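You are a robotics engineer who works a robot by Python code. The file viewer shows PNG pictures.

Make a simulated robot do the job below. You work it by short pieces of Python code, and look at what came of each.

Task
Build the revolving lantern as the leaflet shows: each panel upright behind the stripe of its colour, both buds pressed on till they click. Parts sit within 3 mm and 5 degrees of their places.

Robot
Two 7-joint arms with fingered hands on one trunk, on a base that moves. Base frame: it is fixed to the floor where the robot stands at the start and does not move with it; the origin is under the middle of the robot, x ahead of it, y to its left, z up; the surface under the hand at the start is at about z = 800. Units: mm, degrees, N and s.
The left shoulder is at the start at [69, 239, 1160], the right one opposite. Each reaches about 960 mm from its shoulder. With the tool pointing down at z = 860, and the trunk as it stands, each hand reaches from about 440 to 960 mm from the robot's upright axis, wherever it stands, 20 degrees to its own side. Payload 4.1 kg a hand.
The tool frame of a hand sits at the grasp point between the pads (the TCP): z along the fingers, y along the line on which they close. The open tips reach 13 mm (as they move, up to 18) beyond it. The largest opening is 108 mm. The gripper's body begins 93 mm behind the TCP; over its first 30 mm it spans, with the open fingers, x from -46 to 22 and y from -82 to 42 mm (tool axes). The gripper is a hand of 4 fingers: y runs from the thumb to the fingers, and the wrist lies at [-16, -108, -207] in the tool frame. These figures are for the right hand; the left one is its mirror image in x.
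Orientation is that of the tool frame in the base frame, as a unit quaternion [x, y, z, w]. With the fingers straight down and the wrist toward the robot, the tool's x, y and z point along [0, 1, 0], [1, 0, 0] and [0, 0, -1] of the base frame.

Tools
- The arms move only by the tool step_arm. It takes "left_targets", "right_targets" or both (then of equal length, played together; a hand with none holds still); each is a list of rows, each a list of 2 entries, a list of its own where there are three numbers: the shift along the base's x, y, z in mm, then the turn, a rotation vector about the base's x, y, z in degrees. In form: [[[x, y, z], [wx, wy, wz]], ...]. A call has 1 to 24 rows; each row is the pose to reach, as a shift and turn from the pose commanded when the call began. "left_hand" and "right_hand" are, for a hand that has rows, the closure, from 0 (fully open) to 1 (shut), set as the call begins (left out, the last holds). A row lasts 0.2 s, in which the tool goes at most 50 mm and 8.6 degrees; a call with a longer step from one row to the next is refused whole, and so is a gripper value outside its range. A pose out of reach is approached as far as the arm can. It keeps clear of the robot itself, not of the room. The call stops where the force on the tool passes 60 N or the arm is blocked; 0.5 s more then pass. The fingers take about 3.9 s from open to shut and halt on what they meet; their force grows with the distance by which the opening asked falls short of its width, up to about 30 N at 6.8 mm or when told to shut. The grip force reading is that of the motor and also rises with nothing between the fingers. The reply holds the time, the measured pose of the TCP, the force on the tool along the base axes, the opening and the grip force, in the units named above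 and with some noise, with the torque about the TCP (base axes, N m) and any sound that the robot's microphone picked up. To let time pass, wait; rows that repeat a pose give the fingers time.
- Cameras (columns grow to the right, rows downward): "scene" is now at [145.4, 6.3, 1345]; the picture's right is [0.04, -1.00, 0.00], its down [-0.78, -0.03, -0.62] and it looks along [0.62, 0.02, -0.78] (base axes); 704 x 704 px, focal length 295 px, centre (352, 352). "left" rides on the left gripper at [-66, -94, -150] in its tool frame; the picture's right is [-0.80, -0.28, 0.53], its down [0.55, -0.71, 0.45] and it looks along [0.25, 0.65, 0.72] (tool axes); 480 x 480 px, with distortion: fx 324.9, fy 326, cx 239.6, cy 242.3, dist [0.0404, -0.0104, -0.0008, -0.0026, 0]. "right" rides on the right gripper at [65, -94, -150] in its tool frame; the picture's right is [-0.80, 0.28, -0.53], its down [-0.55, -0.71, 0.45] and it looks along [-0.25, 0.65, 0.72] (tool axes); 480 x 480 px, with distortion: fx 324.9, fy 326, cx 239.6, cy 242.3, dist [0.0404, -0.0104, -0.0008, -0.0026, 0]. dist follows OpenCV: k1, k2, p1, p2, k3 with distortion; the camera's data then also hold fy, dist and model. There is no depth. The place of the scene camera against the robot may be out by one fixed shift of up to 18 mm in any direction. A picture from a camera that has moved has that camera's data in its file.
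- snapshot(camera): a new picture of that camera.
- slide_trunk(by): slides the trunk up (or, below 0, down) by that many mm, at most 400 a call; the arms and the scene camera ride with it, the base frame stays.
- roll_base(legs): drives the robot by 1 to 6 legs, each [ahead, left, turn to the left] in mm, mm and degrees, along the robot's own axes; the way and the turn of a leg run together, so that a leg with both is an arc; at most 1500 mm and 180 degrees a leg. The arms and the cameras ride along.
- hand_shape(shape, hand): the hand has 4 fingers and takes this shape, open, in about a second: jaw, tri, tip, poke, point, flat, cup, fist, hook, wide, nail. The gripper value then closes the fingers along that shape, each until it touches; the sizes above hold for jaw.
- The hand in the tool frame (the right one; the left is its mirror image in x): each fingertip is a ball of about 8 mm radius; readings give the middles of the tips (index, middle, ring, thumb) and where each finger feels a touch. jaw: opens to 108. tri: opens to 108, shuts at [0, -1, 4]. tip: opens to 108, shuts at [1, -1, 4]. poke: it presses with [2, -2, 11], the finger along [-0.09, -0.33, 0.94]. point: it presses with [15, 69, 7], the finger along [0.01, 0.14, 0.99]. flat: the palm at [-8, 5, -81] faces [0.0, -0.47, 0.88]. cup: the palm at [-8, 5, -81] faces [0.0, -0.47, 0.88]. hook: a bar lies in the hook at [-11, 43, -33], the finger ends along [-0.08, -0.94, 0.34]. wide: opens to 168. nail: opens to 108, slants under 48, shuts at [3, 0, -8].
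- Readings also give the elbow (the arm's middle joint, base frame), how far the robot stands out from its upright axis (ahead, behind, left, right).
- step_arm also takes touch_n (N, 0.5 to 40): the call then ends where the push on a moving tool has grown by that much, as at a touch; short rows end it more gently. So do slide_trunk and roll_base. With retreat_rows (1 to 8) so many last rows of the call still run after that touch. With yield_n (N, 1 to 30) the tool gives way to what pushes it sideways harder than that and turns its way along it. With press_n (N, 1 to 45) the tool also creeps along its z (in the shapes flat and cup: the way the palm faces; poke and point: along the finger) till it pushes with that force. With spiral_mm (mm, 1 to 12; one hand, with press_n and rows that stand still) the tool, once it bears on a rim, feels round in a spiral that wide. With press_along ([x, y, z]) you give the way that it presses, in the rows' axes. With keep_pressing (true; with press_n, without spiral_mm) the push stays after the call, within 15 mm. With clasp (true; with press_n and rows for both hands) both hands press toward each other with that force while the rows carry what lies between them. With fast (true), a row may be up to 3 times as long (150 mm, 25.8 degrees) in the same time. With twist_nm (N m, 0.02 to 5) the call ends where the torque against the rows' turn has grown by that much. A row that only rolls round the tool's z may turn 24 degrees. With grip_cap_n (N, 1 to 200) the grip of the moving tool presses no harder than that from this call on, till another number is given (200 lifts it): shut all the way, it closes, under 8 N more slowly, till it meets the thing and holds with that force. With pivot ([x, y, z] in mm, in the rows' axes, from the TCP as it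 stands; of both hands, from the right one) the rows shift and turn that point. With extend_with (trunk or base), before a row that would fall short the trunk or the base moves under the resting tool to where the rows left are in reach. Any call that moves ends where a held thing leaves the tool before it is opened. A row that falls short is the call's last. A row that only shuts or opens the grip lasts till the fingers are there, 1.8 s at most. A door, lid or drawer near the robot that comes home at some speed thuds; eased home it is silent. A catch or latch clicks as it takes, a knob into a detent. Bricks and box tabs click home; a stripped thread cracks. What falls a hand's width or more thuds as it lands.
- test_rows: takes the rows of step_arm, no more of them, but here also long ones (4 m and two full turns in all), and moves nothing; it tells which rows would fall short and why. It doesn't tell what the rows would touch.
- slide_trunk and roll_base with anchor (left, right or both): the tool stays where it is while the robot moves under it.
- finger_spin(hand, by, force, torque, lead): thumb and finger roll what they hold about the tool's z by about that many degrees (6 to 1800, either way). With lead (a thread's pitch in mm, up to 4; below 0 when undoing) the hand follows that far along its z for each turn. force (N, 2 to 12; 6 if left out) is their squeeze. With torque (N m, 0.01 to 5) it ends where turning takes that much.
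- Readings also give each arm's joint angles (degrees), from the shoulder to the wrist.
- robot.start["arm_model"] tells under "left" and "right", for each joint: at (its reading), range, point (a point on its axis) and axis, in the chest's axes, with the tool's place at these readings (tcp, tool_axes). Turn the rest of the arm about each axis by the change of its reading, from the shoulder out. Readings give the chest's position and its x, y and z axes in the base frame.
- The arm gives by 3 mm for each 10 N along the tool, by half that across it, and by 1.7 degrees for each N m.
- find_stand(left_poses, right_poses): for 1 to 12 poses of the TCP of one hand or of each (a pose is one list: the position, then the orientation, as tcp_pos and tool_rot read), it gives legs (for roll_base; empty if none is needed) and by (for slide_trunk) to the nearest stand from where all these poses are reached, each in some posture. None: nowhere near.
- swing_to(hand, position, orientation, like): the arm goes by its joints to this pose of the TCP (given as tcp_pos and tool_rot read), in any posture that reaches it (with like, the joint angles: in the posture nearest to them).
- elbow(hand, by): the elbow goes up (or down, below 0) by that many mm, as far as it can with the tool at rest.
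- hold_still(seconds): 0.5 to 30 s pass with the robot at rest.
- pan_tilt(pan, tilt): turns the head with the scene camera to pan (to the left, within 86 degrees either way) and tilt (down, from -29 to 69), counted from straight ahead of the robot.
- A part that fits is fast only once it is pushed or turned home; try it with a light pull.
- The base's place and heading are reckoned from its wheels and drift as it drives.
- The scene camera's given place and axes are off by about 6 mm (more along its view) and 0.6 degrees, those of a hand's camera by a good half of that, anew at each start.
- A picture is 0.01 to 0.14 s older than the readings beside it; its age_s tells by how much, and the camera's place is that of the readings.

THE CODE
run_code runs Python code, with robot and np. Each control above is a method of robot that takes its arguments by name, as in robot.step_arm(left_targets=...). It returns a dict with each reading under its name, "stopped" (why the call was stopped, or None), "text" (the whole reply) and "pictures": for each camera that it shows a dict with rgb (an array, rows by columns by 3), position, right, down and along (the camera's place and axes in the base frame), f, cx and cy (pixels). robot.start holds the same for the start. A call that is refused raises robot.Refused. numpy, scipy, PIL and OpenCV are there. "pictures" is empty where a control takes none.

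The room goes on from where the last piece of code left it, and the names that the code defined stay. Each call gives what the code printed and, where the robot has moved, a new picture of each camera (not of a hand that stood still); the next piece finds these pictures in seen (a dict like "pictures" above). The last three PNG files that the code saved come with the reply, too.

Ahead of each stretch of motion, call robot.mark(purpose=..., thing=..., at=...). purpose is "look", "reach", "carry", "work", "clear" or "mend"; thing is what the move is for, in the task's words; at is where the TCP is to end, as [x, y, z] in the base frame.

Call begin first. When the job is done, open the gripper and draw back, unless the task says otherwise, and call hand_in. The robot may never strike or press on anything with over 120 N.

Request:
begin()

```text
The code runs in /workdir/runs/start0.
time_s: 0.0
left_tcp_pos: [452.3, 502.6, 1073.5]
left_tool_rot: [0.707, 0.707, 0.0, 0.0]
left_contact_force: [-0.2, 0.5, 0.1]
left_ft_torque: [0.0, 0.04, -0.03]
left_gripper_width: 107.4
left_finger_force: 0.2
left_shape: jaw
left_fingertips: [[-9.0, 61.3, 4.6], [10.4, 60.8, 3.8], [28.1, 61.2, -0.5], [7.3, -60.7, 2.3]]
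left_joint angles: [-3.0, 74.6, 34.8, 133.2, 77.6, -93.3, 32.7]
left_elbow: [83.8, 612.8, 1074.4]
right_tcp_pos: [674.8, 77.5, 1093.9]
right_tool_rot: [0.708, 0.706, -0.001, 0.0]
right_contact_force: [0.1, -0.1, -0.4]
right_ft_torque: [0.0, -0.02, 0.0]
right_gripper_width: 107.9
right_finger_force: 0.1
right_shape: jaw
right_fingertips: [[9.5, 61.4, 4.2], [-9.7, 61.9, 3.6], [-28.1, 62.5, 0.0], [-6.8, -61.0, 1.4]]
right_joint angles: [97.2, 28.2, -62.1, 76.2, -117.4, 89.3, -114.6]
right_elbow: [467.4, -257.4, 1254.7]
trunk travel left (down, up): [-666.0, 274.0]
robot x, y, heading: [-3.2, 1.0, -0.1]
stands out: [756.0, 289.0, 694.0, 328.0]
chest position: [4.0, 3.1, 1159.7]
chest axes: [[1.0, 0.0, -0.0036], [0.0, 1.0, -0.0022], [0.0036, 0.0022, 1.0]]
head pan, tilt: [2.1, 51.3]
at 0 s; pictures: scene, right, left
```

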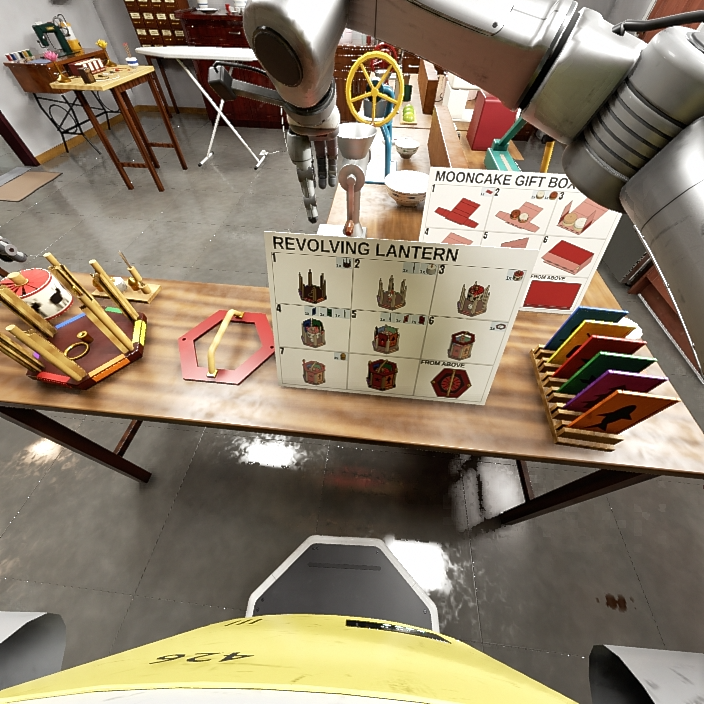

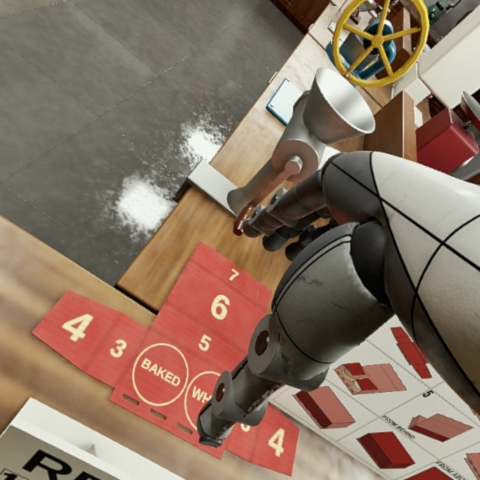

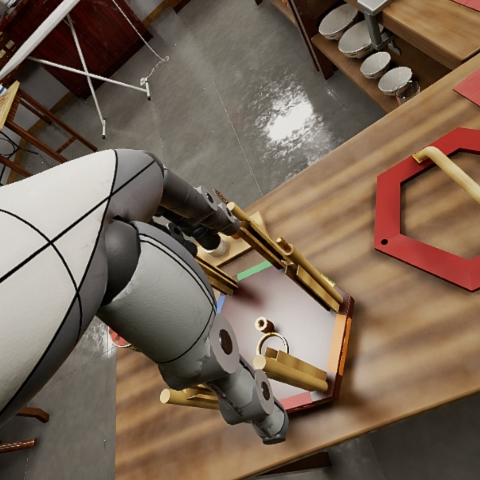

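```python
from PIL import Image
import cv2
print(robot.start.keys())
P=robot.start['pictures']
for k,v in P.items(): print(k,{a:b for a,b in v.items() if a!='rgb'})
def crop(p,box,s,name):
    im=Image.fromarray(p['rgb'] if isinstance(p,dict) else p).crop(box)
    im=im.resize((int(im.width*s),int(im.height*s)),Image.LANCZOS); im.save(name)
crop(P['scene'],(255,220,545,420),5,'a.png')
crop(P['scene'],(0,220,290,420),5,'b.png')
crop(P['scene'],(510,290,704,470),5,'c.png')
print(robot.start['arm_model'])
```

```text
dict_keys(['stopped', 'text', 'time_s', 'left_tcp_pos', 'left_tool_rot', 'left_contact_force', 'left_ft_torque', 'left_gripper_width', 'left_finger_force', 'left_shape', 'left_fingertips', 'left_joint angles', 'left_elbow', 'right_tcp_pos', 'right_tool_rot', 'right_contact_force', 'right_ft_torque', 'right_gripper_width', 'right_finger_force', 'right_shape', 'right_fingertips', 'right_joint angles', 'right_elbow', 'trunk travel left (down, up)', 'robot x, y, heading', 'stands out', 'chest position', 'chest axes', 'head pan, tilt', 'pictures', 'arm_model'])
scene {'position': array([ 145.4,    6.3, 1345. ]), 'right': array([ 0.0369, -0.9993,  0.002 ]), 'down': array([-0.7823, -0.0301, -0.6221]), 'along': array([ 0.6218,  0.0214, -0.7829]), 'f': 295.0, 'cx': 352.0, 'cy': 352.0, 'age_s': 0.043}
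right {'position': array([ 581.1,  142.5, 1245.8]), 'right': array([ 0.284 , -0.7972,  0.5329]), 'down': array([-0.7064, -0.5497, -0.4459]), 'along': array([ 0.6484, -0.2498, -0.7192]), 'f': 324.9, 'cx': 239.6, 'cy': 242.3, 'fy': 326.0, 'dist': array([ 0.0404, -0.0104, -0.0008, -0.0026,  0.    ]), 'model': 'radial', 'age_s': 0.038}
left {'position': array([ 360.7,  437.9, 1225. ]), 'right': array([-0.2835, -0.7985, -0.531 ]), 'down': array([-0.7071,  0.5482, -0.4467]), 'along': array([ 0.6478,  0.2488, -0.7201]), 'f': 324.9, 'cx': 239.6, 'cy': 242.3, 'fy': 326.0, 'dist': array([ 0.0404, -0.0104, -0.0008, -0.0026,  0.    ]), 'model': 'radial', 'age_s': 0.04}
{'left': {'at': [-2.96, 74.59, 34.77, 133.19, 77.61, -93.31, 32.73], 'range': [[-66.0, 170.0], [-23.0, 147.0], [-147.0, 147.0], [2.0, 144.0], [-164.0, 164.0], [-115.0, 115.0], [-172.0, 172.0]], 'point': [[65.9, 163.2, 0.9], [64.7, 236.7, 1.1], [61.7, 347.5, -29.1], [81.1, 611.1, -83.5], [165.5, 579.7, -20.0], [335.7, 513.0, 125.7], [369.0, 513.1, 82.0]], 'axis': [[0.0011, -0.9547, -0.2976], [0.9988, 0.0153, -0.0457], [0.0268, -0.9644, 0.263], [0.5367, -0.2081, -0.8177], [-0.6332, 0.5412, -0.5533], [-0.4295, -0.8404, -0.3305], [-0.6063, -0.0029, 0.7953]], 'slides': [False, False, False, False, False, False, False], 'tcp': [445.1, 497.5, -80.7], 'tool_axes': [[-0.0006, 1.0, 0.0032], [1.0, 0.0006, 0.0056], [0.0056, 0.0032, -1.0]]}, 'right': {'at': [97.24, 28.18, -62.11, 76.15, -117.36, 89.35, -114.55], 'range': [[-66.0, 170.0], [-23.0, 147.0], [-147.0, 147.0], [2.0, 144.0], [-164.0, 164.0], [-115.0, 115.0], [-172.0, 172.0]], 'point': [[65.9, -168.2, 0.2], [87.4, -234.6, 23.5], [199.1, -251.3, 43.9], [463.4, -259.8, 98.1], [528.0, -175.6, 128.0], [556.6, 55.6, 147.3], [590.0, 55.7, 103.6]], 'axis': [[-0.001, -0.956, 0.2935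], [0.1293, -0.2911, -0.9479], [0.9732, -0.146, 0.1776], [-0.2032, -0.1849, 0.9615], [0.3373, 0.9087, 0.246], [-0.723, 0.4175, -0.5505], [0.6067, 0.0025, -0.7949]], 'slides': [False, False, False, False, False, False, False], 'tcp': [666.1, 72.4, -58.9], 'tool_axes': [[0.0001, 1.0, 0.0033], [1.0, -0.0001, 0.0061], [0.0061, 0.0033, -1.0]]}}
at 0 s; pictures: a.png, b.png, c.png
```

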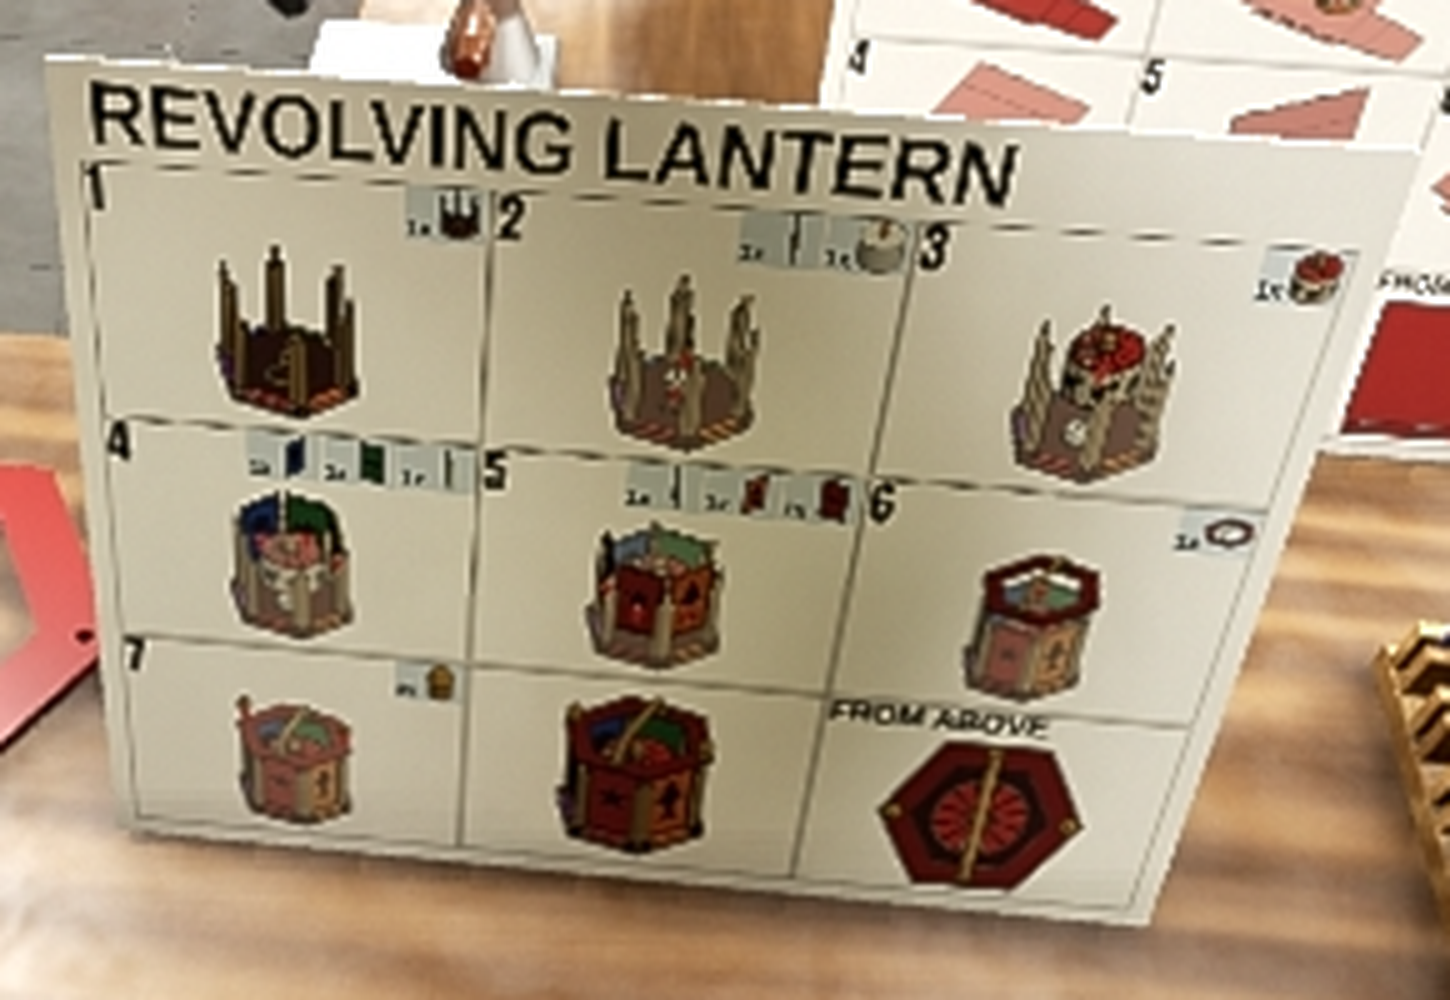

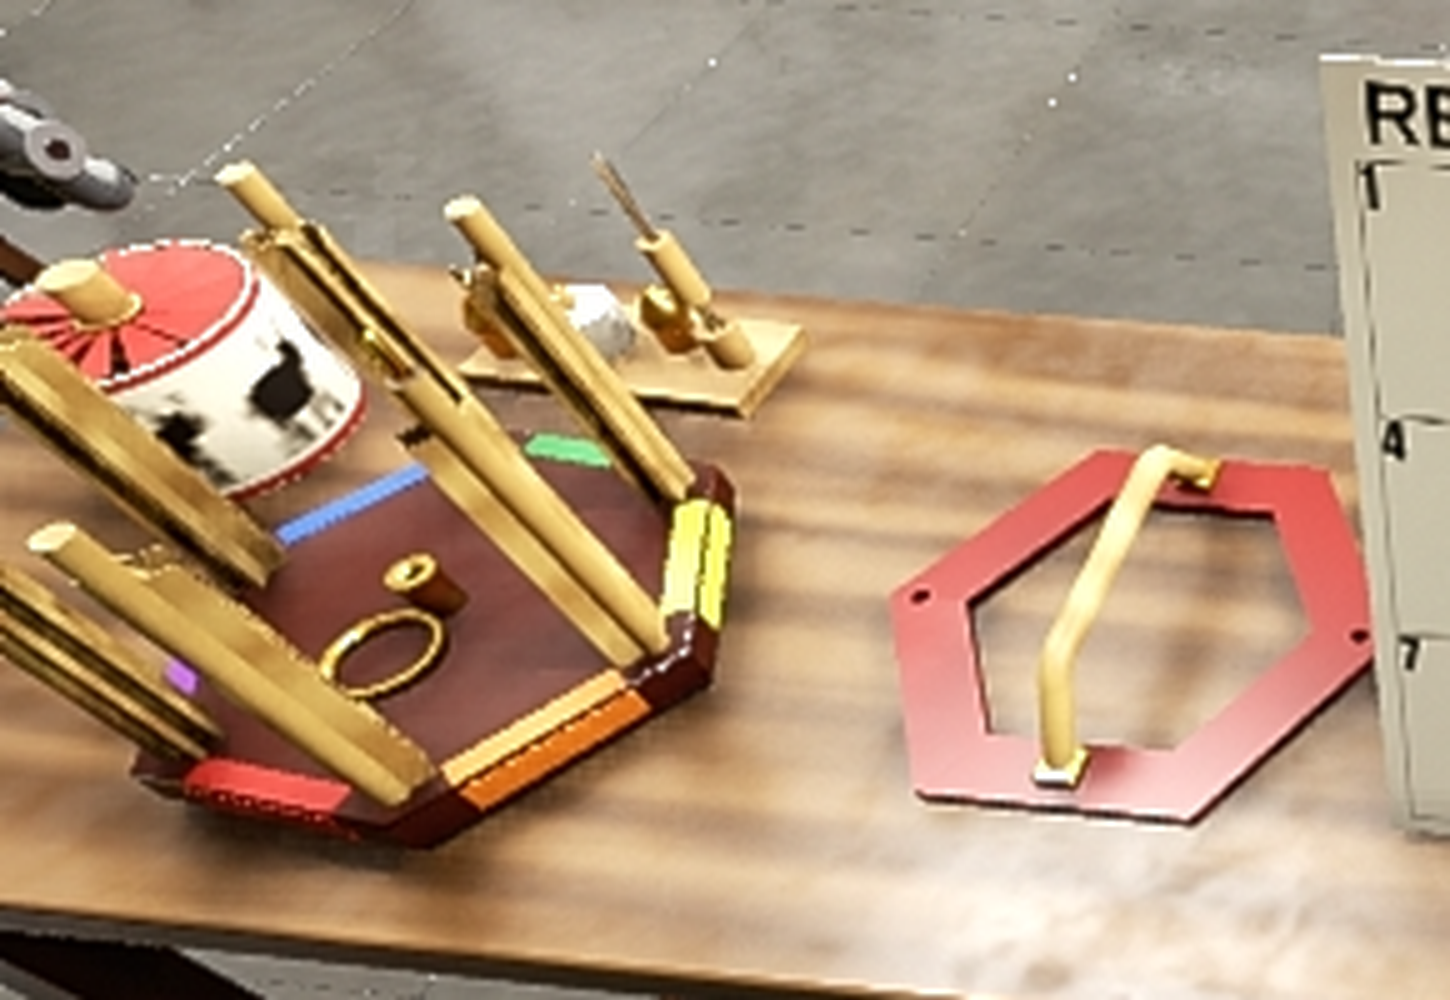

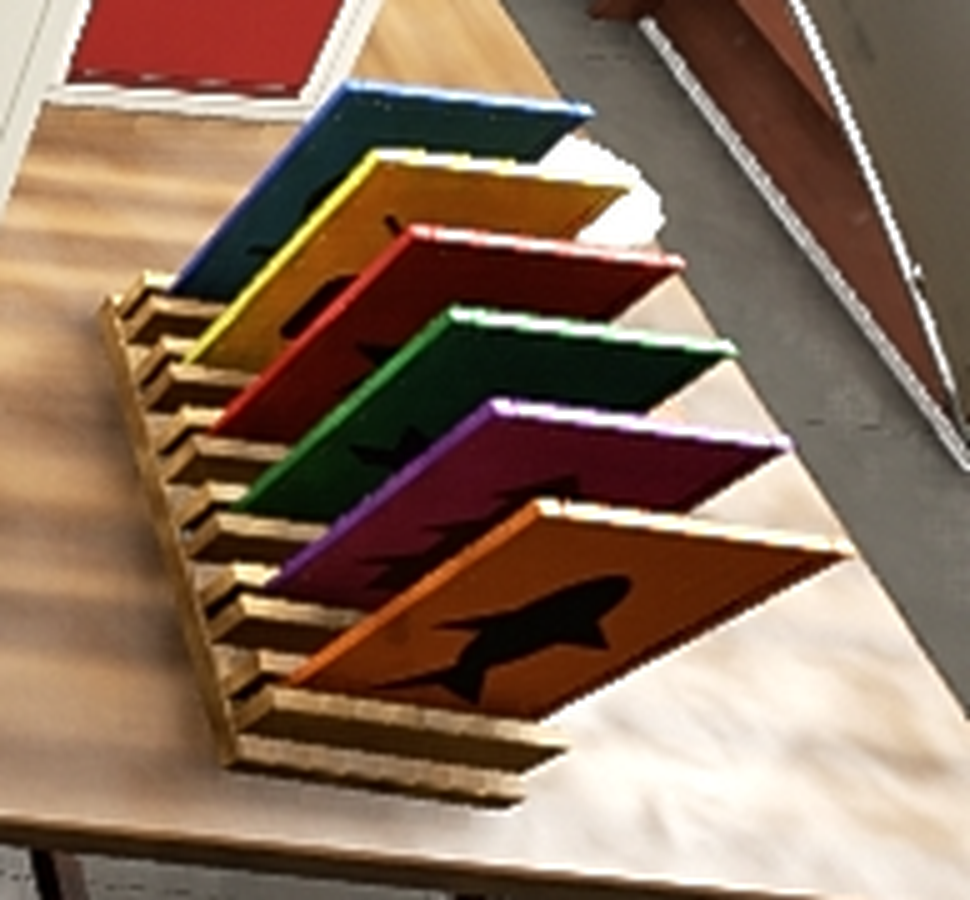

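```python
from scipy.spatial.transform import Rotation as Rot
from scipy.optimize import least_squares
np.set_printoptions(precision=2,suppress=True,linewidth=150)
def camR(p): return np.array([p['right'],p['down'],p['along']],float)
def ray(p,uv):
    uv=np.array(uv,float)
    if 'dist' in p:
        K=np.array([[p['f'],0,p['cx']],[0,p['fy'],p['cy']],[0,0,1]])
        x,y=cv2.undistortPoints(uv.reshape(1,1,2),K,np.array(p['dist'],float)).ravel()
    else: x,y=(uv[0]-p['cx'])/p['f'],(uv[1]-p['cy'])/p['f']
    d=camR(p).T@np.array([x,y,1]); return np.array(p['position'],float),d/np.linalg.norm(d)
def onz(p,uv,z):
    o,d=ray(p,uv); return o+d*(z-o[2])/d[2]
def proj(p,X):
    X=np.array(X,float); c=(X-np.array(p['position']))@camR(p).T
    x=c[...,0]/c[...,2]; y=c[...,1]/c[...,2]
    if 'dist' in p:
        k1,k2,p1,p2,k3=p['dist']; r2=x*x+y*y; s=1+k1*r2+k2*r2**2+k3*r2**3
        x,y=x*s+2*p1*x*y+p2*(r2+2*x*x), y*s+p1*(r2+2*y*y)+2*p2*x*y
    return np.stack([p['cx']+p['f']*x,p['cy']+p.get('fy',p['f'])*y],-1)
def tri(obs):
    A=np.zeros((3,3));b=np.zeros(3)
    for p,uv in obs:
        o,d=ray(p,uv);M=np.eye(3)-np.outer(d,d);A+=M;b+=M@o
    X=np.linalg.solve(A,b); return X,[np.round(proj(p,X)-uv,1) for p,uv in obs]
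S0=P['scene'];L0=P['left'];R0=P['right']
for n,uv,z in [('socket',(87,339),815),('ring hole L',(184,339),805),('ring hole R',(272,347),805),('leaflet BL',(279,386),800),('leaflet BR',(485,405),800),('rack FL',(555,443),800),('rack FR',(614,451),800),('rack BL',(530,351),800),('table front L',(0,403),800),('table front R',(700,470),800),('table back',(200,282),800),('spindle',(147,292),808),('drum',(50,305),800)]:
    print(n,onz(S0,uv,z))
print(tri([(S0,(184,339.3)),(L0,(384.5,241.5))]))
print(tri([(S0,(82,334.5)),(L0,(261,324.5))]))
print(tri([(S0,(10,327.5)),(L0,(260,363))]))
crop(L0,(90,170,400,450),4,'a.png')
crop(R0,(0,380,200,480),4,'b.png')
print(robot.start['text'])
```

```text
socket [581.51 650.46 815.  ]
ring hole L [598.78 428.68 805.  ]
ring hole R [582.1  210.94 805.  ]
leaflet BL [478.42 175.34 800.  ]
leaflet BR [ 449.   -258.67  800.  ]
rack FL [ 372.64 -371.92  800.  ]
rack FR [ 361.24 -476.11  800.  ]
rack BL [ 597.51 -400.2   800.  ]
table front L [415.52 744.04 800.  ]
table front R [ 331.98 -612.87  800.  ]
table back [820.68 471.75 800.  ]
spindle [762.01 595.7  808.  ]
drum [708.54 840.06 800.  ]
(array([565.81, 396.15, 846.46]), [array([ 0.4, -0.9]), array([0.6, 1.7])])
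(array([525.81, 563.36, 900.99]), [array([ 1. , -1.4]), array([0.5, 2.9])])
(array([ 436.77,  528.76, 1020.73]), [array([ 3.5, -3.2]), array([0.9, 9.9])])
time_s: 0.0
left_tcp_pos: [452.3, 502.6, 1073.5]
left_tool_rot: [0.707, 0.707, 0.0, 0.0]
left_contact_force: [-0.2, 0.5, 0.1]
left_ft_torque: [0.0, 0.04, -0.03]
left_gripper_width: 107.4
left_finger_force: 0.2
left_shape: jaw
left_fingertips: [[-9.0, 61.3, 4.6], [10.4, 60.8, 3.8], [28.1, 61.2, -0.5], [7.3, -60.7, 2.3]]
left_joint angles: [-3.0, 74.6, 34.8, 133.2, 77.6, -93.3, 32.7]
left_elbow: [83.8, 612.8, 1074.4]
right_tcp_pos: [674.8, 77.5, 1093.9]
right_tool_rot: [0.708, 0.706, -0.001, 0.0]
right_contact_force: [0.1, -0.1, -0.4]
right_ft_torque: [0.0, -0.02, 0.0]
right_gripper_width: 107.9
right_finger_force: 0.1
right_shape: jaw
right_fingertips: [[9.5, 61.4, 4.2], [-9.7, 61.9, 3.6], [-28.1, 62.5, 0.0], [-6.8, -61.0, 1.4]]
right_joint angles: [97.2, 28.2, -62.1, 76.2, -117.4, 89.3, -114.6]
right_elbow: [467.4, -257.4, 1254.7]
trunk travel left (down, up): [-666.0, 274.0]
robot x, y, heading: [-3.2, 1.0, -0.1]
stands out: [756.0, 289.0, 694.0, 328.0]
chest position: [4.0, 3.1, 1159.7]
chest axes: [[1.0, 0.0, -0.0036], [0.0, 1.0, -0.0022], [0.0036, 0.0022, 1.0]]
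head pan, tilt: [2.1, 51.3]
at 0 s; pictures: a.png, b.png
```

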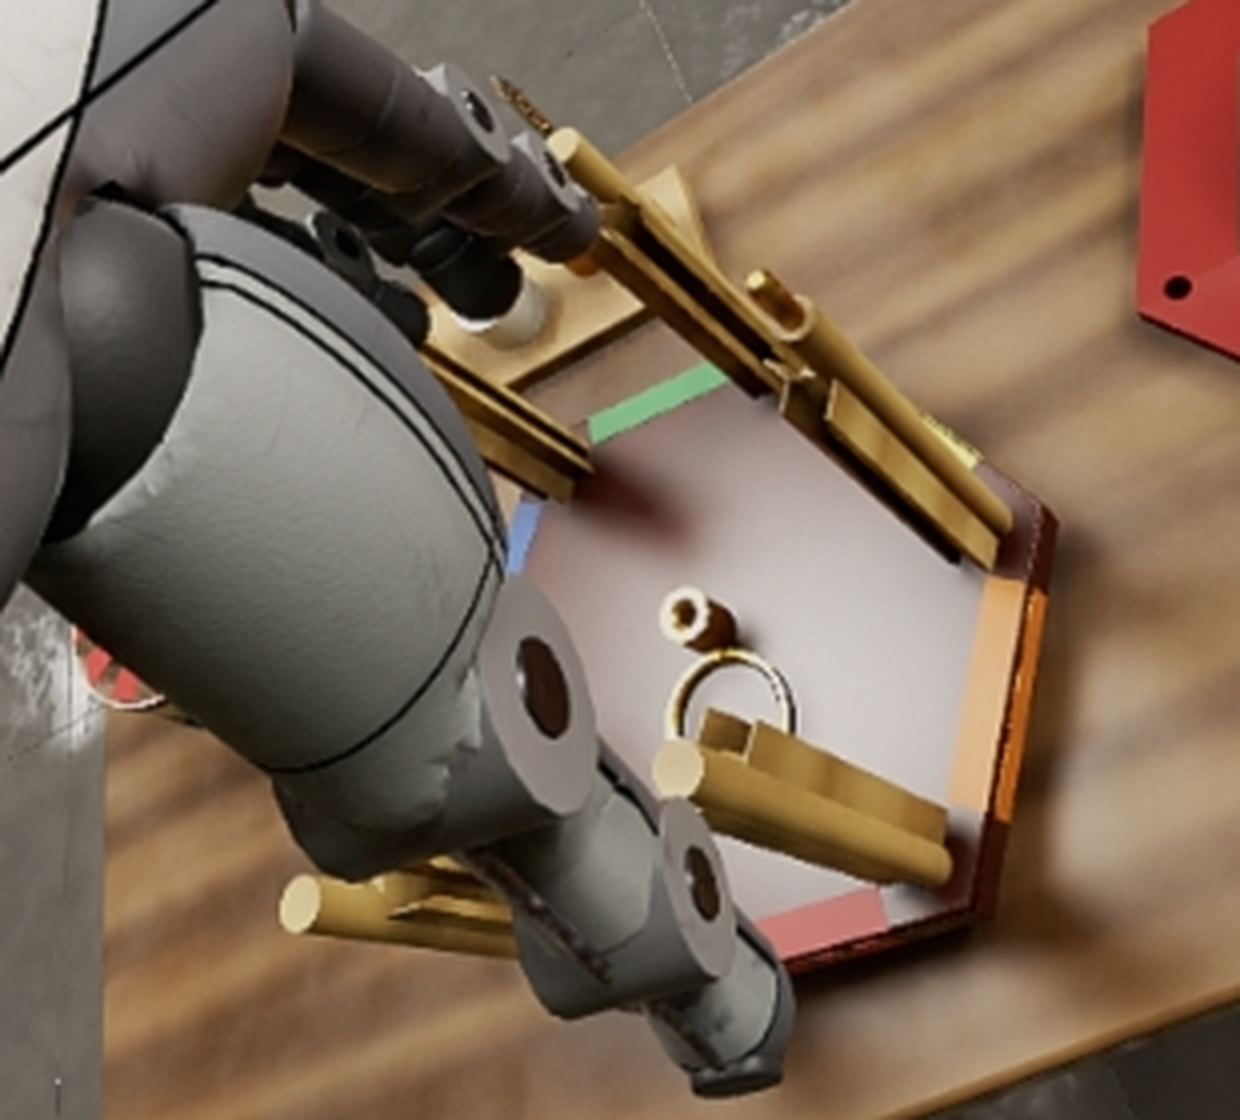

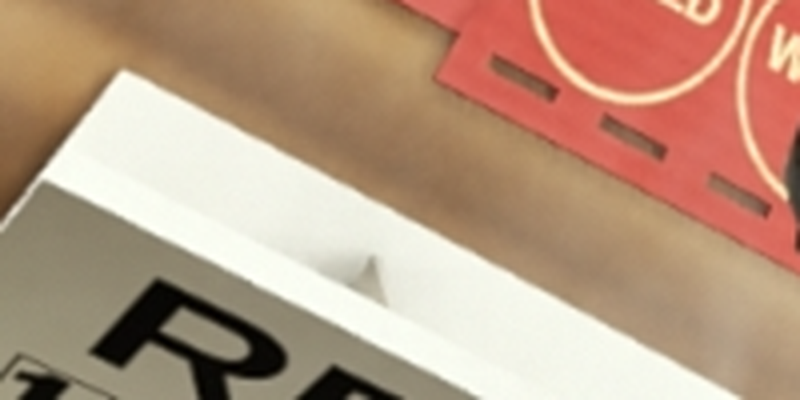

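```python
def headcam(pan,tilt,pos=S0['position']):
    a,t=np.radians([pan,tilt]); al=np.array([np.cos(a)*np.cos(t),np.sin(a)*np.cos(t),-np.sin(t)]); r=np.array([np.sin(a),-np.cos(a),0]); 
    return dict(position=pos,right=r,down=np.cross(al,r),along=al,f=295.,cx=352.,cy=352.)
pts=[]
for uv in [(272,252),(527,270),(281,383),(483,402),(0,300),(30,380)]:
    o,d=ray(S0,uv); pts.append(o+500*d)
for pan,tilt in [(0,12),(10,14),(15,18),(20,22),(25,25),(25,30),(30,35)]:
    print(pan,tilt,np.round(proj(headcam(pan,tilt),pts)).tolist())
```

```text
0 12 [[261.0, 466.0], [523.0, 479.0], [242.0, 657.0], [538.0, 683.0], [-76.0, 532.0], [-135.0, 668.0]]
10 14 [[310.0, 448.0], [589.0, 490.0], [289.0, 620.0], [592.0, 710.0], [50.0, 474.0], [14.0, 571.0]]
15 18 [[334.0, 424.0], [621.0, 481.0], [311.0, 580.0], [605.0, 691.0], [101.0, 436.0], [75.0, 518.0]]
20 22 [[356.0, 402.0], [656.0, 475.0], [331.0, 546.0], [618.0, 676.0], [142.0, 403.0], [121.0, 475.0]]
25 25 [[378.0, 387.0], [696.0, 479.0], [349.0, 524.0], [635.0, 675.0], [175.0, 379.0], [157.0, 444.0]]
25 30 [[378.0, 361.0], [685.0, 450.0], [349.0, 491.0], [611.0, 624.0], [176.0, 353.0], [162.0, 416.0]]
30 35 [[400.0, 337.0], [723.0, 446.0], [365.0, 461.0], [617.0, 607.0], [204.0, 320.0], [191.0, 380.0]]
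at 0 s; pictures: none, as the robot has not moved
```

```python
robot.mark(purpose="look",thing="leaflet and lantern parts",at=[452,503,1073])
r=robot.pan_tilt(pan=14,tilt=17)
print(r['text'])
def snap(cam,n=6):
    ps=[]
    for i in range(n):
        r=robot.snapshot(camera=cam); ps.append(r['pictures'][cam])
    p=dict(ps[-1]); p['rgb']=np.clip(np.mean([q['rgb'].astype(float) for q in ps],0)+.5,0,255).astype(np.uint8)
    for k in ['position','right','down','along']: p[k]=np.mean([q[k] for q in ps],0)
    return p
S1=snap('scene')
print({a:b for a,b in S1.items() if a!='rgb'})
crop(S1,(290,400,630,704),4.5,'a.png')
crop(S1,(0,380,320,600),5,'b.png')
```

```text
time_s: 1.4
left_tcp_pos: [452.7, 502.7, 1073.2]
left_tool_rot: [0.707, 0.707, 0.0, 0.0]
left_contact_force: [-0.4, 0.7, 0.7]
left_ft_torque: [0.01, 0.02, 0.03]
left_gripper_width: 107.4
left_finger_force: 0.0
left_shape: jaw
left_fingertips: [[-9.0, 61.3, 4.6], [10.4, 60.8, 3.8], [28.1, 61.2, -0.5], [7.3, -60.7, 2.3]]
left_joint angles: [-2.9, 74.6, 34.7, 133.1, 77.6, -93.3, 32.7]
left_elbow: [85.8, 610.3, 1077.7]
right_tcp_pos: [674.7, 77.5, 1093.9]
right_tool_rot: [0.708, 0.706, -0.001, 0.0]
right_contact_force: [0.3, -0.2, 0.4]
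right_ft_torque: [0.02, -0.01, 0.03]
right_gripper_width: 107.9
right_finger_force: 0.2
right_shape: jaw
right_fingertips: [[9.5, 61.4, 4.2], [-9.7, 61.9, 3.6], [-28.1, 62.5, 0.0], [-6.8, -61.0, 1.4]]
right_joint angles: [97.3, 28.2, -62.1, 76.1, -117.3, 89.4, -114.6]
right_elbow: [467.4, -257.4, 1254.7]
trunk travel left (down, up): [-666.0, 274.0]
robot x, y, heading: [-3.2, 1.0, -0.1]
stands out: [756.0, 289.0, 694.0, 327.0]
chest position: [4.0, 3.1, 1159.7]
chest axes: [[1.0, 0.0, -0.0036], [0.0, 1.0, -0.0022], [0.0036, 0.0022, 1.0]]
head pan, tilt: [13.9, 16.9]
{'position': array([ 167.8,   31. , 1408.9]), 'right': array([ 0.24, -0.97,  0.  ]), 'down': array([-0.29, -0.07, -0.96]), 'along': array([ 0.93,  0.23, -0.3 ]), 'f': 295.0, 'cx': 352.0, 'cy': 352.0, 'age_s': 0.041}
at 1 s; pictures: scene, a.png, b.png
```

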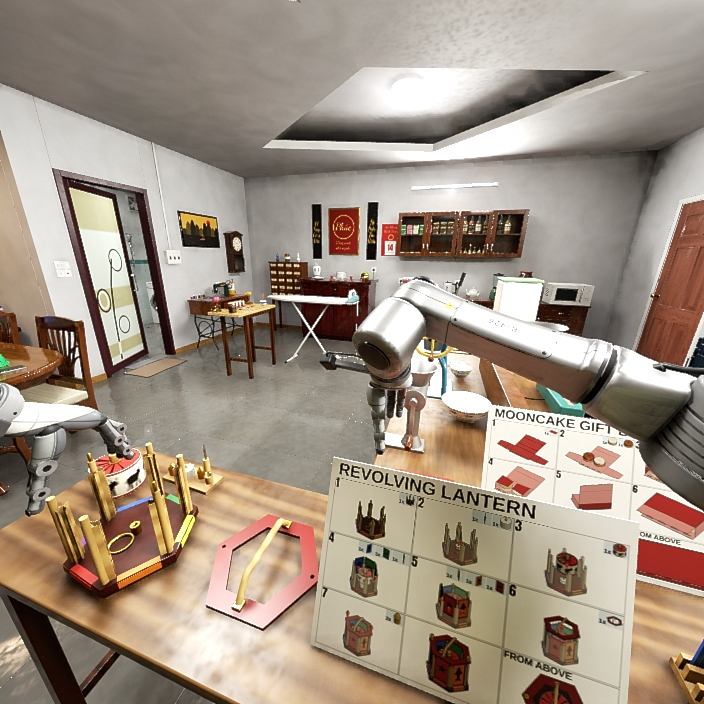

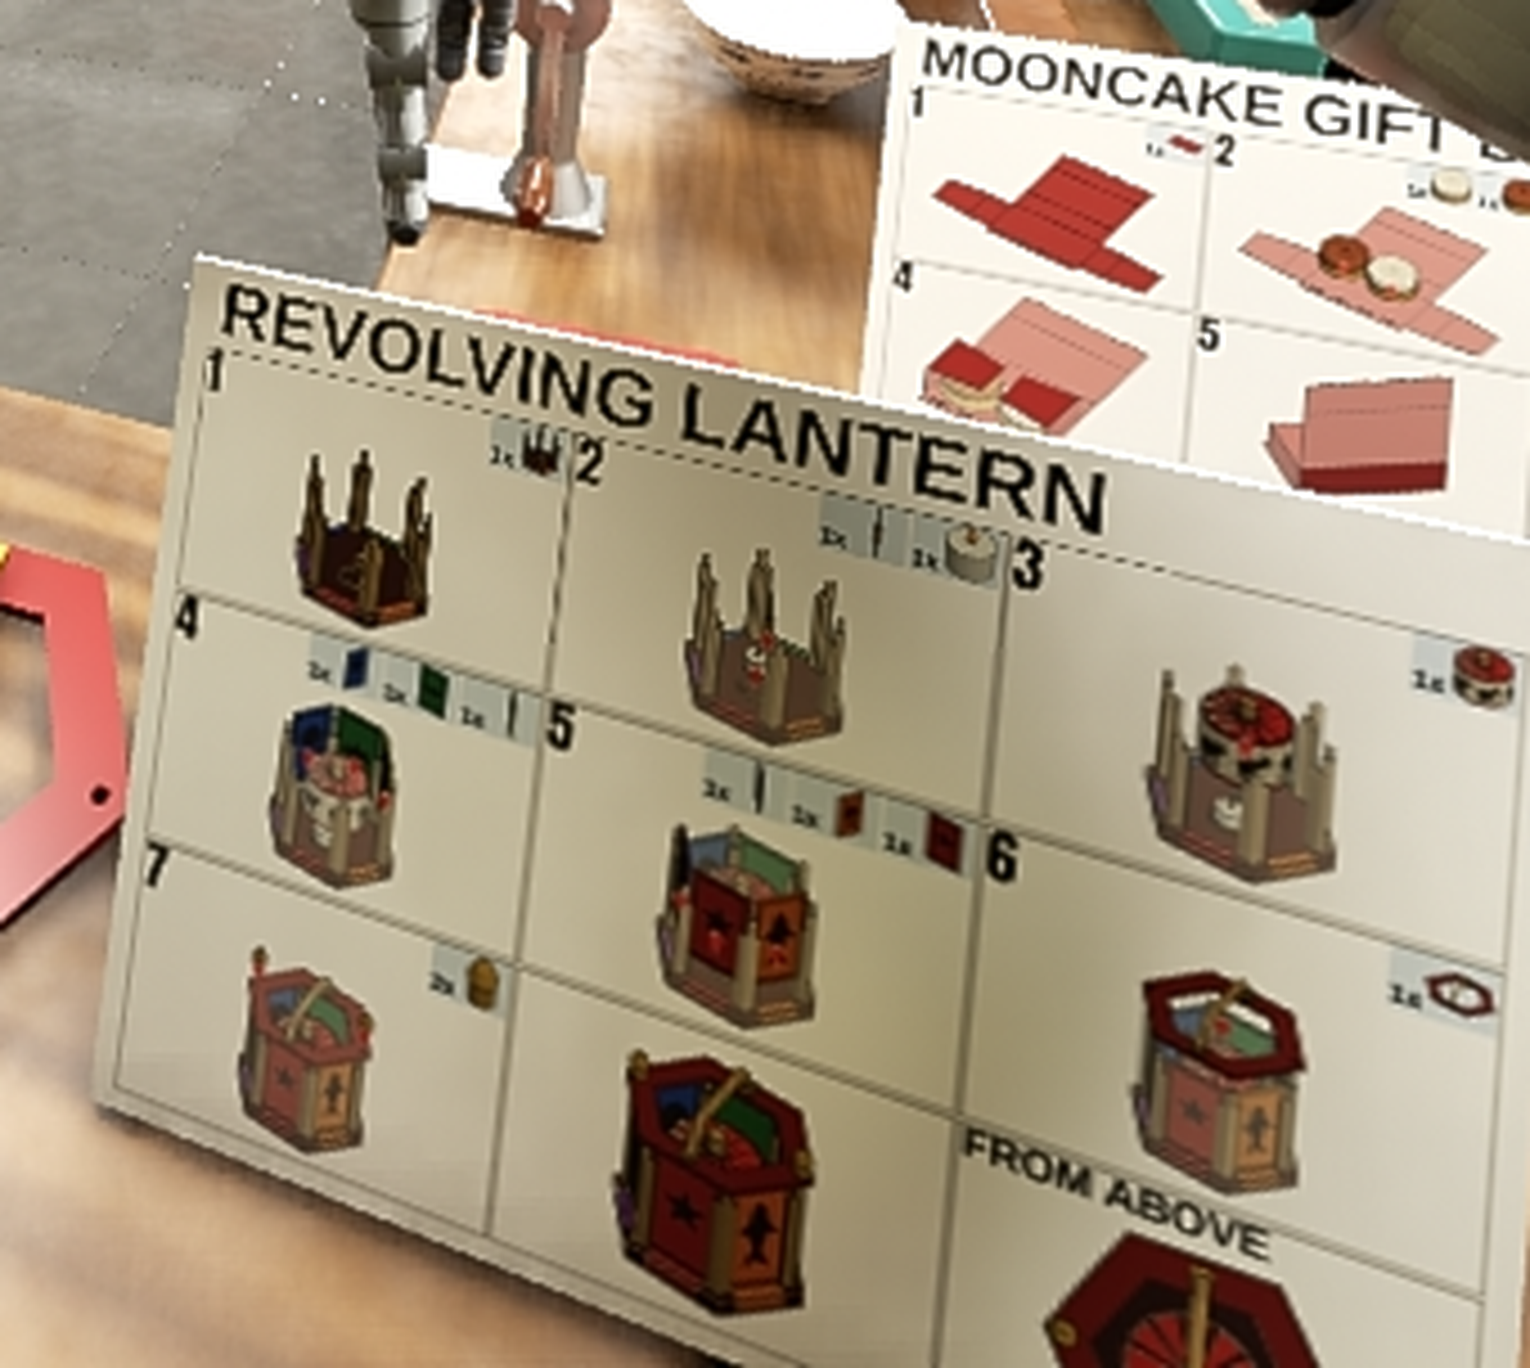

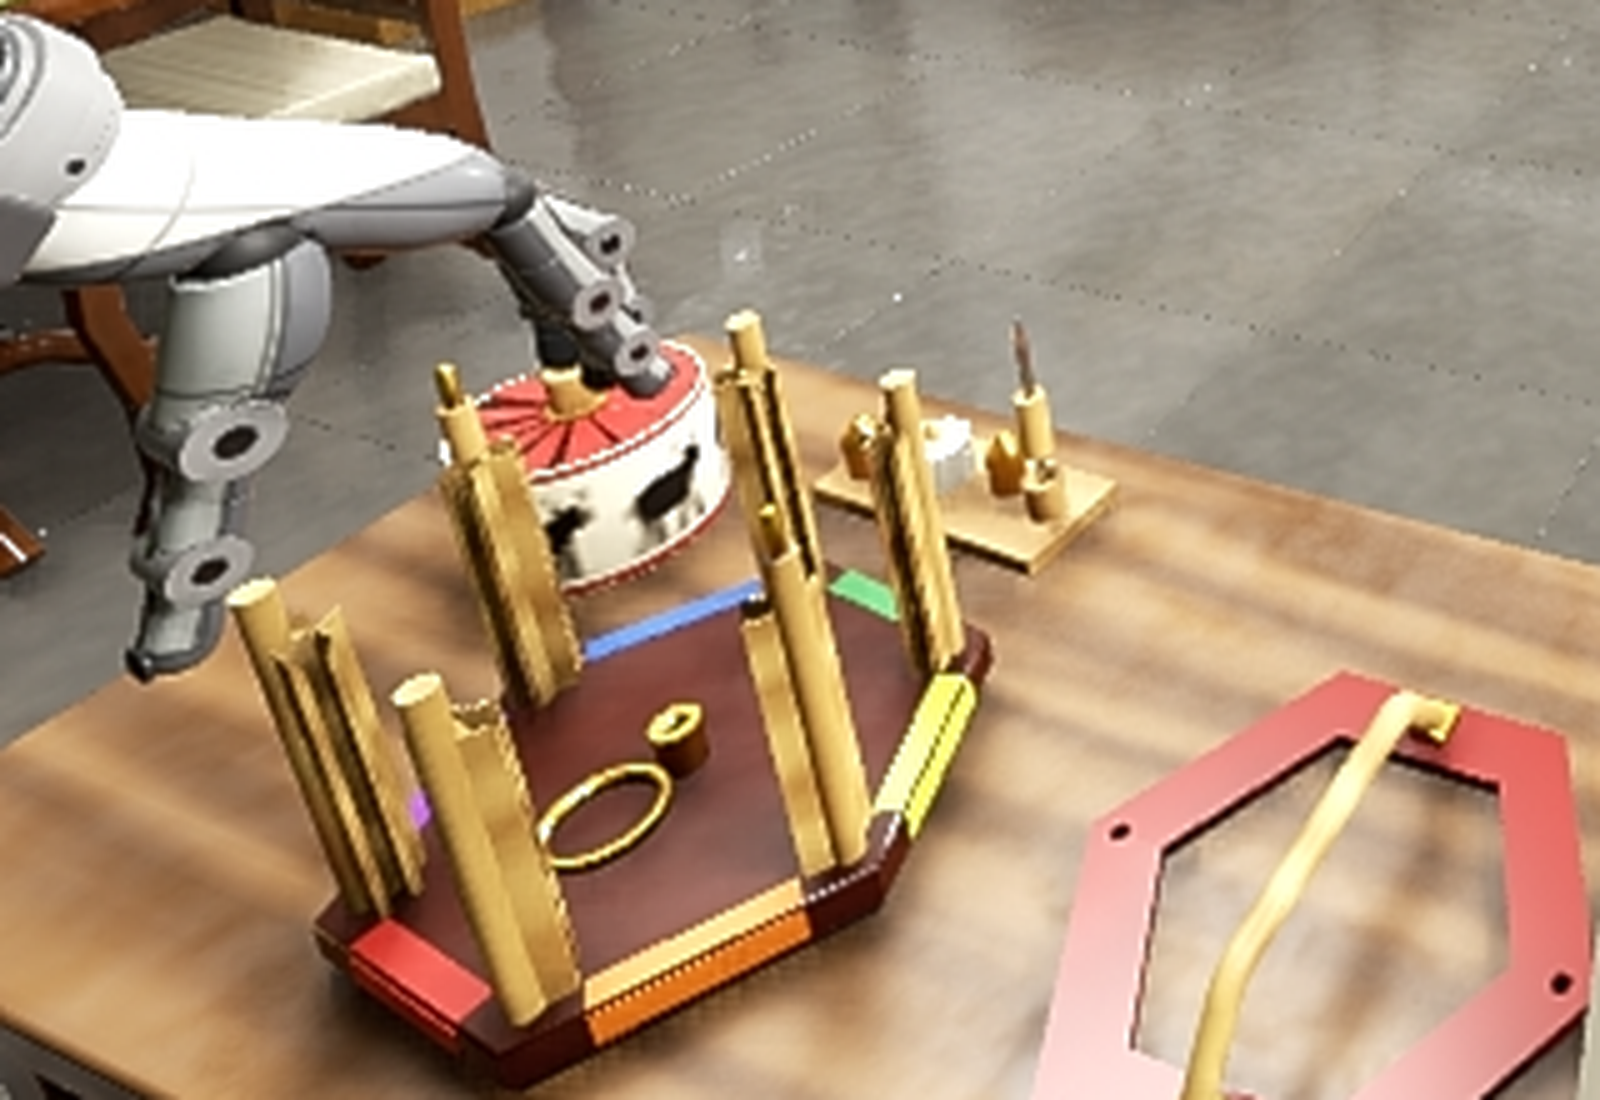

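```python
def adj(p,e):
    # e: shift (3, camera axes, mm), turn (3, camera axes, deg)
    q=dict(p); R=camR(p); q['position']=np.array(p['position'])+R.T@e[:3]
    R2=(R.T@Rot.from_rotvec(np.radians(e[3:6])).as_matrix()).T
    q['right'],q['down'],q['along']=R2; return q
names=['GB','BP','PR','RO','OY','YG']  # at th+30+60k
obs=[('S0','RO',(10,327.4)),('S1','RO',(83.6,518)),('L0','RO',(259.5,363)),('S1','OY',(155.6,489.6)),('L0','OY',(287.5,248.8)),
('S0','YG',(92.2,261.4)),('S1','YG',(179.4,455.4)),('L0','YG',(231.3,206.3)),('S0','GB',(47,254.4)),('S1','GB',(148.4,443.8)),('S1','BP',(91,461)),('S1','PR',(50.4,498.4)),('L0','PR',(164.8,396.3)),
('S0','sock',(81.8,334.6)),('S1','sock',(135,524.4)),('L0','sock',(261.2,323.8)),
('S0','hL',(183.7,339.2)),('S1','hL',(224,546.2)),('L0','hL',(384.5,242)),('S0','hR',(272,347.3)),('S1','hR',(312.1,576.7)),
('S1','OYp',(153.6,482.2)),('L0','OYp',(279.5,240)),('S0','OYp',(73.6,287.6)),('S1','BPp',(89.2,453.8))]
def mp(x,n):
    cx,cy,th,R,zt,zs,zp,rx,ry,rth,rz=x[:11]
    if n[:2] in names:
        a=np.radians(th+30+60*names.index(n[:2])); return np.array([cx+R*np.cos(a),cy+R*np.sin(a),zp if n[-1]=='p' else zt])
    if n=='sock': return np.array([cx,cy,zs])
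    s=1 if n=='hL' else -1; a=np.radians(rth+90)
    return np.array([rx+s*R*np.cos(a),ry+s*R*np.sin(a),rz])
def cams(x): return dict(S0=adj(S0,x[11:17]),S1=adj(S1,x[11:17]),L0=adj(L0,x[17:23]))
def res(x):
    C=cams(x)
    return np.concatenate([(proj(C[c],mp(x,n))-uv)/.5 for c,n,uv in obs]+[x[11:14]/9,x[14:17]/.5,x[17:20]/3,x[20:23]/.3])
s=least_squares(res,np.r_[550,590,-4,100,1010,880,1025,555,295,-4,845,np.zeros(12)])
print(s.x); print(s.fun[:-12].reshape(-1,2).T*.5); print(np.sqrt(np.diag(np.linalg.inv(s.jac.T@s.jac))))
C=cams(s.x)
print('leaflet TL',tri([(C['S0'],(264.3,231.6)),(C['S1'],(333.3,456.8))]),tri([(C['S0'],(264.3,231.6)),(R0,(12,425))]))
print('needle tip',tri([(C['S0'],(119.4,250.4)),(C['S1'],(203.6,444)),(C['L0'],(213.5,189.5))]))
print('base corner RO top',tri([(C['S0'],(77,387)),(C['S1'],(99.6,591.4)),(C['L0'],(334,398))]))
```

```text
[560.03 590.27  -9.44 106.04 975.22 842.3  993.97 584.9  289.01  -3.76 799.74  21.29  -3.58   9.43  -0.68   0.42  -0.51  -2.97   2.34  -3.26   0.
  -0.19   0.24]
[[ 0.25 -0.21 -0.37  0.25  0.85  0.18  0.13 -0.9   0.02  0.15 -0.04 -0.2  -0.17  0.04  0.03  0.21  0.17  0.12  0.14 -0.59  0.18  0.38  0.14 -0.29
  -0.47]
 [-0.02 -0.45 -0.48  0.71  0.36  0.12  0.02 -0.26  0.24  0.15 -0.   -0.12  0.1  -0.19 -0.03 -0.12  0.11 -0.11  0.05  0.06 -0.11  0.2   0.39 -0.45
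  -0.01]]
[4.57 3.53 0.22 0.97 3.5  4.59 3.38 4.84 3.35 0.35 5.03 4.58 3.02 1.91 0.16 0.21 0.14 2.35 2.64 2.69 0.19 0.22 0.18]
leaflet TL (array([ 592.73,  140.96, 1081.53]), [array([-0.3,  0.1]), array([ 0.4, -0.1])]) (array([ 590.01,  140.51, 1083.14]), [array([-0.7,  0.1]), array([ 3.5, -0. ])])
needle tip (array([747.68, 552.63, 928.9 ]), [array([-0.1,  0.5]), array([ 0.2, -0.2]), array([-0.1, -0.3])])
base corner RO top (array([445.46, 548.8 , 815.9 ]), [array([ 0.4, -0.8]), array([-0.3,  0.8]), array([-0.1,  0.8])])
at 1 s; pictures: none, as the robot has not moved
```

```python
eS=s.x[11:17].copy(); eL=s.x[17:23].copy(); eR=np.zeros(6)
c0,c1=C['S0'],C['S1']
def cc(x,y,s,x0,y0): return (x/s+x0,y/s+y0)
def onvert(p,uv,xy):
    o,d=ray(p,uv); t=np.dot(np.array(xy[:2])-o[:2],d[:2])/np.dot(d[:2],d[:2]); return o+t*d
print('rack FL',onz(c0,cc(228,768,5,510,290),797),'FR',onz(c0,cc(508,808,5,510,290),797),'BL',onz(c0,cc(100,312,5,510,290),797))
b=onz(c0,cc(288,686,5,510,290),825); print('orange left at 825',b, onvert(c0,cc(541,505,5,510,290),b))
for z in (955,965):
  for n,l,r_ in [('orange',(541,505),(850,548)),('purple',(497,404),(792,441)),('green',(453,313),(737,347)),('red',(412,231),(684,261)),('yellow',(376,156),(630,190)),('blue',(346,86),(592,109))]:
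    A=onz(c0,cc(*l,5,510,290),z);B=onz(c0,cc(*r_,5,510,290),z); print(n,(A+B)/2,np.linalg.norm(A-B).round(1),np.degrees(np.arctan2(-(A-B)[0],(A-B)[1])).round(1))
for n,a,b in [('sleeve top',(652,240),(1029,397)),('holder top',(716,328),(1042,473)),('bud R mid',(662,312),(1003,458)),('bud L mid',(482,315),(862,440)),('knob top',(66,277),(563,372)),('tray FR',(741,403),(1030,562)),('tray BR',(804,325),(1117,482)),('tray FL',(452,367),(815,483)),('candle ring',(383,654),(604,816)),('candle top',(585,298),(942,432)),('handle bend near',(1056,660),(1226,985)),('handle bend far',(1155,460),(1398,708))]:
    print(n,tri([(c0,cc(*a,5,0,220)),(c1,cc(*b,5,0,380))]))
AM=robot.start['arm_model']
def fk(hand,q):
    m=AM[hand]; R=np.eye(3); t=np.zeros(3); pts=[]
    for i in range(7):
        p=np.array(m['point'][i]); a=np.array(m['axis'][i]); a=a/np.linalg.norm(a)
        pts.append(R@p+t)
        Ri=Rot.from_rotvec(a*np.radians(q[i]-m['at'][i])).as_matrix()
        t=R@(p-Ri@p)+t; R=R@Ri
    return R@np.array(m['tcp'])+t, R@np.array(m['tool_axes']).T, np.array(pts)
RD=np.array([[0,1,0],[1,0,0],[0,0,-1.]]).T
def Ryaw(y): return Rot.from_euler('z',y,degrees=True).as_matrix()@RD
def quat(R): return Rot.from_matrix(R).as_quat().tolist()
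print(fk('left',AM['left']['at']))
```

```text
rack FL [ 375.53 -399.25  797.  ] FR [ 364.71 -498.83  797.  ] BL [ 595.4  -423.18  797.  ]
orange left at 825 [ 396.88 -414.03  825.  ] [ 397.76 -413.49  956.17]
orange [ 393.16 -457.59  955.  ] 86.4 -7.1
purple [ 430.86 -463.19  955.  ] 87.4 -6.4
green [ 467.78 -467.26  955.  ] 88.5 -6.4
red [ 504.5  -470.61  955.  ] 89.2 -5.9
yellow [ 539.21 -472.18  955.  ] 85.6 -8.3
blue [ 578.47 -478.92  955.  ] 88.6 -5.0
orange [ 386.96 -446.08  965.  ] 84.2 -7.1
purple [ 423.69 -451.53  965.  ] 85.2 -6.4
green [ 459.65 -455.5   965.  ] 86.2 -6.4
red [ 495.42 -458.76  965.  ] 86.8 -5.9
yellow [ 529.22 -460.29  965.  ] 83.4 -8.3
blue [ 567.46 -466.86  965.  ] 86.3 -5.0
sleeve top (array([736.04, 543.29, 889.66]), [array([-0.,  0.]), array([0., 0.])])
holder top (array([771.06, 575.9 , 804.73]), [array([-0.2,  0.1]), array([ 0.2, -0.1])])
bud R mid (array([745.92, 575.6 , 835.82]), [array([-0.4,  0.2]), array([ 0.4, -0.1])])
bud L mid (array([729.45, 653.8 , 844.36]), [array([ 0.2, -0.1]), array([-0.2,  0.1])])
knob top (array([687.05, 794.21, 893.95]), [array([-0.5,  0.2]), array([ 0.4, -0.1])])
tray FR (array([708.89, 532.14, 808.15]), [array([-0.6,  0.2]), array([ 0.6, -0.2])])
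tray BR (array([773.34, 527.29, 807.04]), [array([-0.3,  0.1]), array([ 0.3, -0.1])])
tray FL (array([719.25, 681.55, 817.62]), [array([ 0.3, -0.1]), array([-0.3,  0.1])])
candle ring (array([526.81, 593.93, 825.65]), [array([-0.1,  0.1]), array([ 0.2, -0. ])])
candle top (array([765.11, 633.11, 826.72]), [array([-0.7,  0.3]), array([ 0.7, -0.2])])
handle bend near (array([504.52, 276.71, 869.23]), [array([-0.9,  0.4]), array([ 1.2, -0.4])])
handle bend far (array([643.59, 283.92, 844.47]), [array([-0.2,  0.1]), array([ 0.3, -0.1])])
(array([445.1, 497.5, -80.7]), array([[-0.  ,  1.  ,  0.01],
       [ 1.  ,  0.  ,  0.  ],
       [ 0.  ,  0.01, -1.  ]]), array([[ 65.9, 163.2,   0.9],
       [ 64.7, 236.7,   1.1],
       [ 61.7, 347.5, -29.1],
       [ 81.1, 611.1, -83.5],
       [165.5, 579.7, -20. ],
       [335.7, 513. , 125.7],
       [369. , 513.1,  82. ]]))
at 1 s; pictures: none, as the robot has not moved
```

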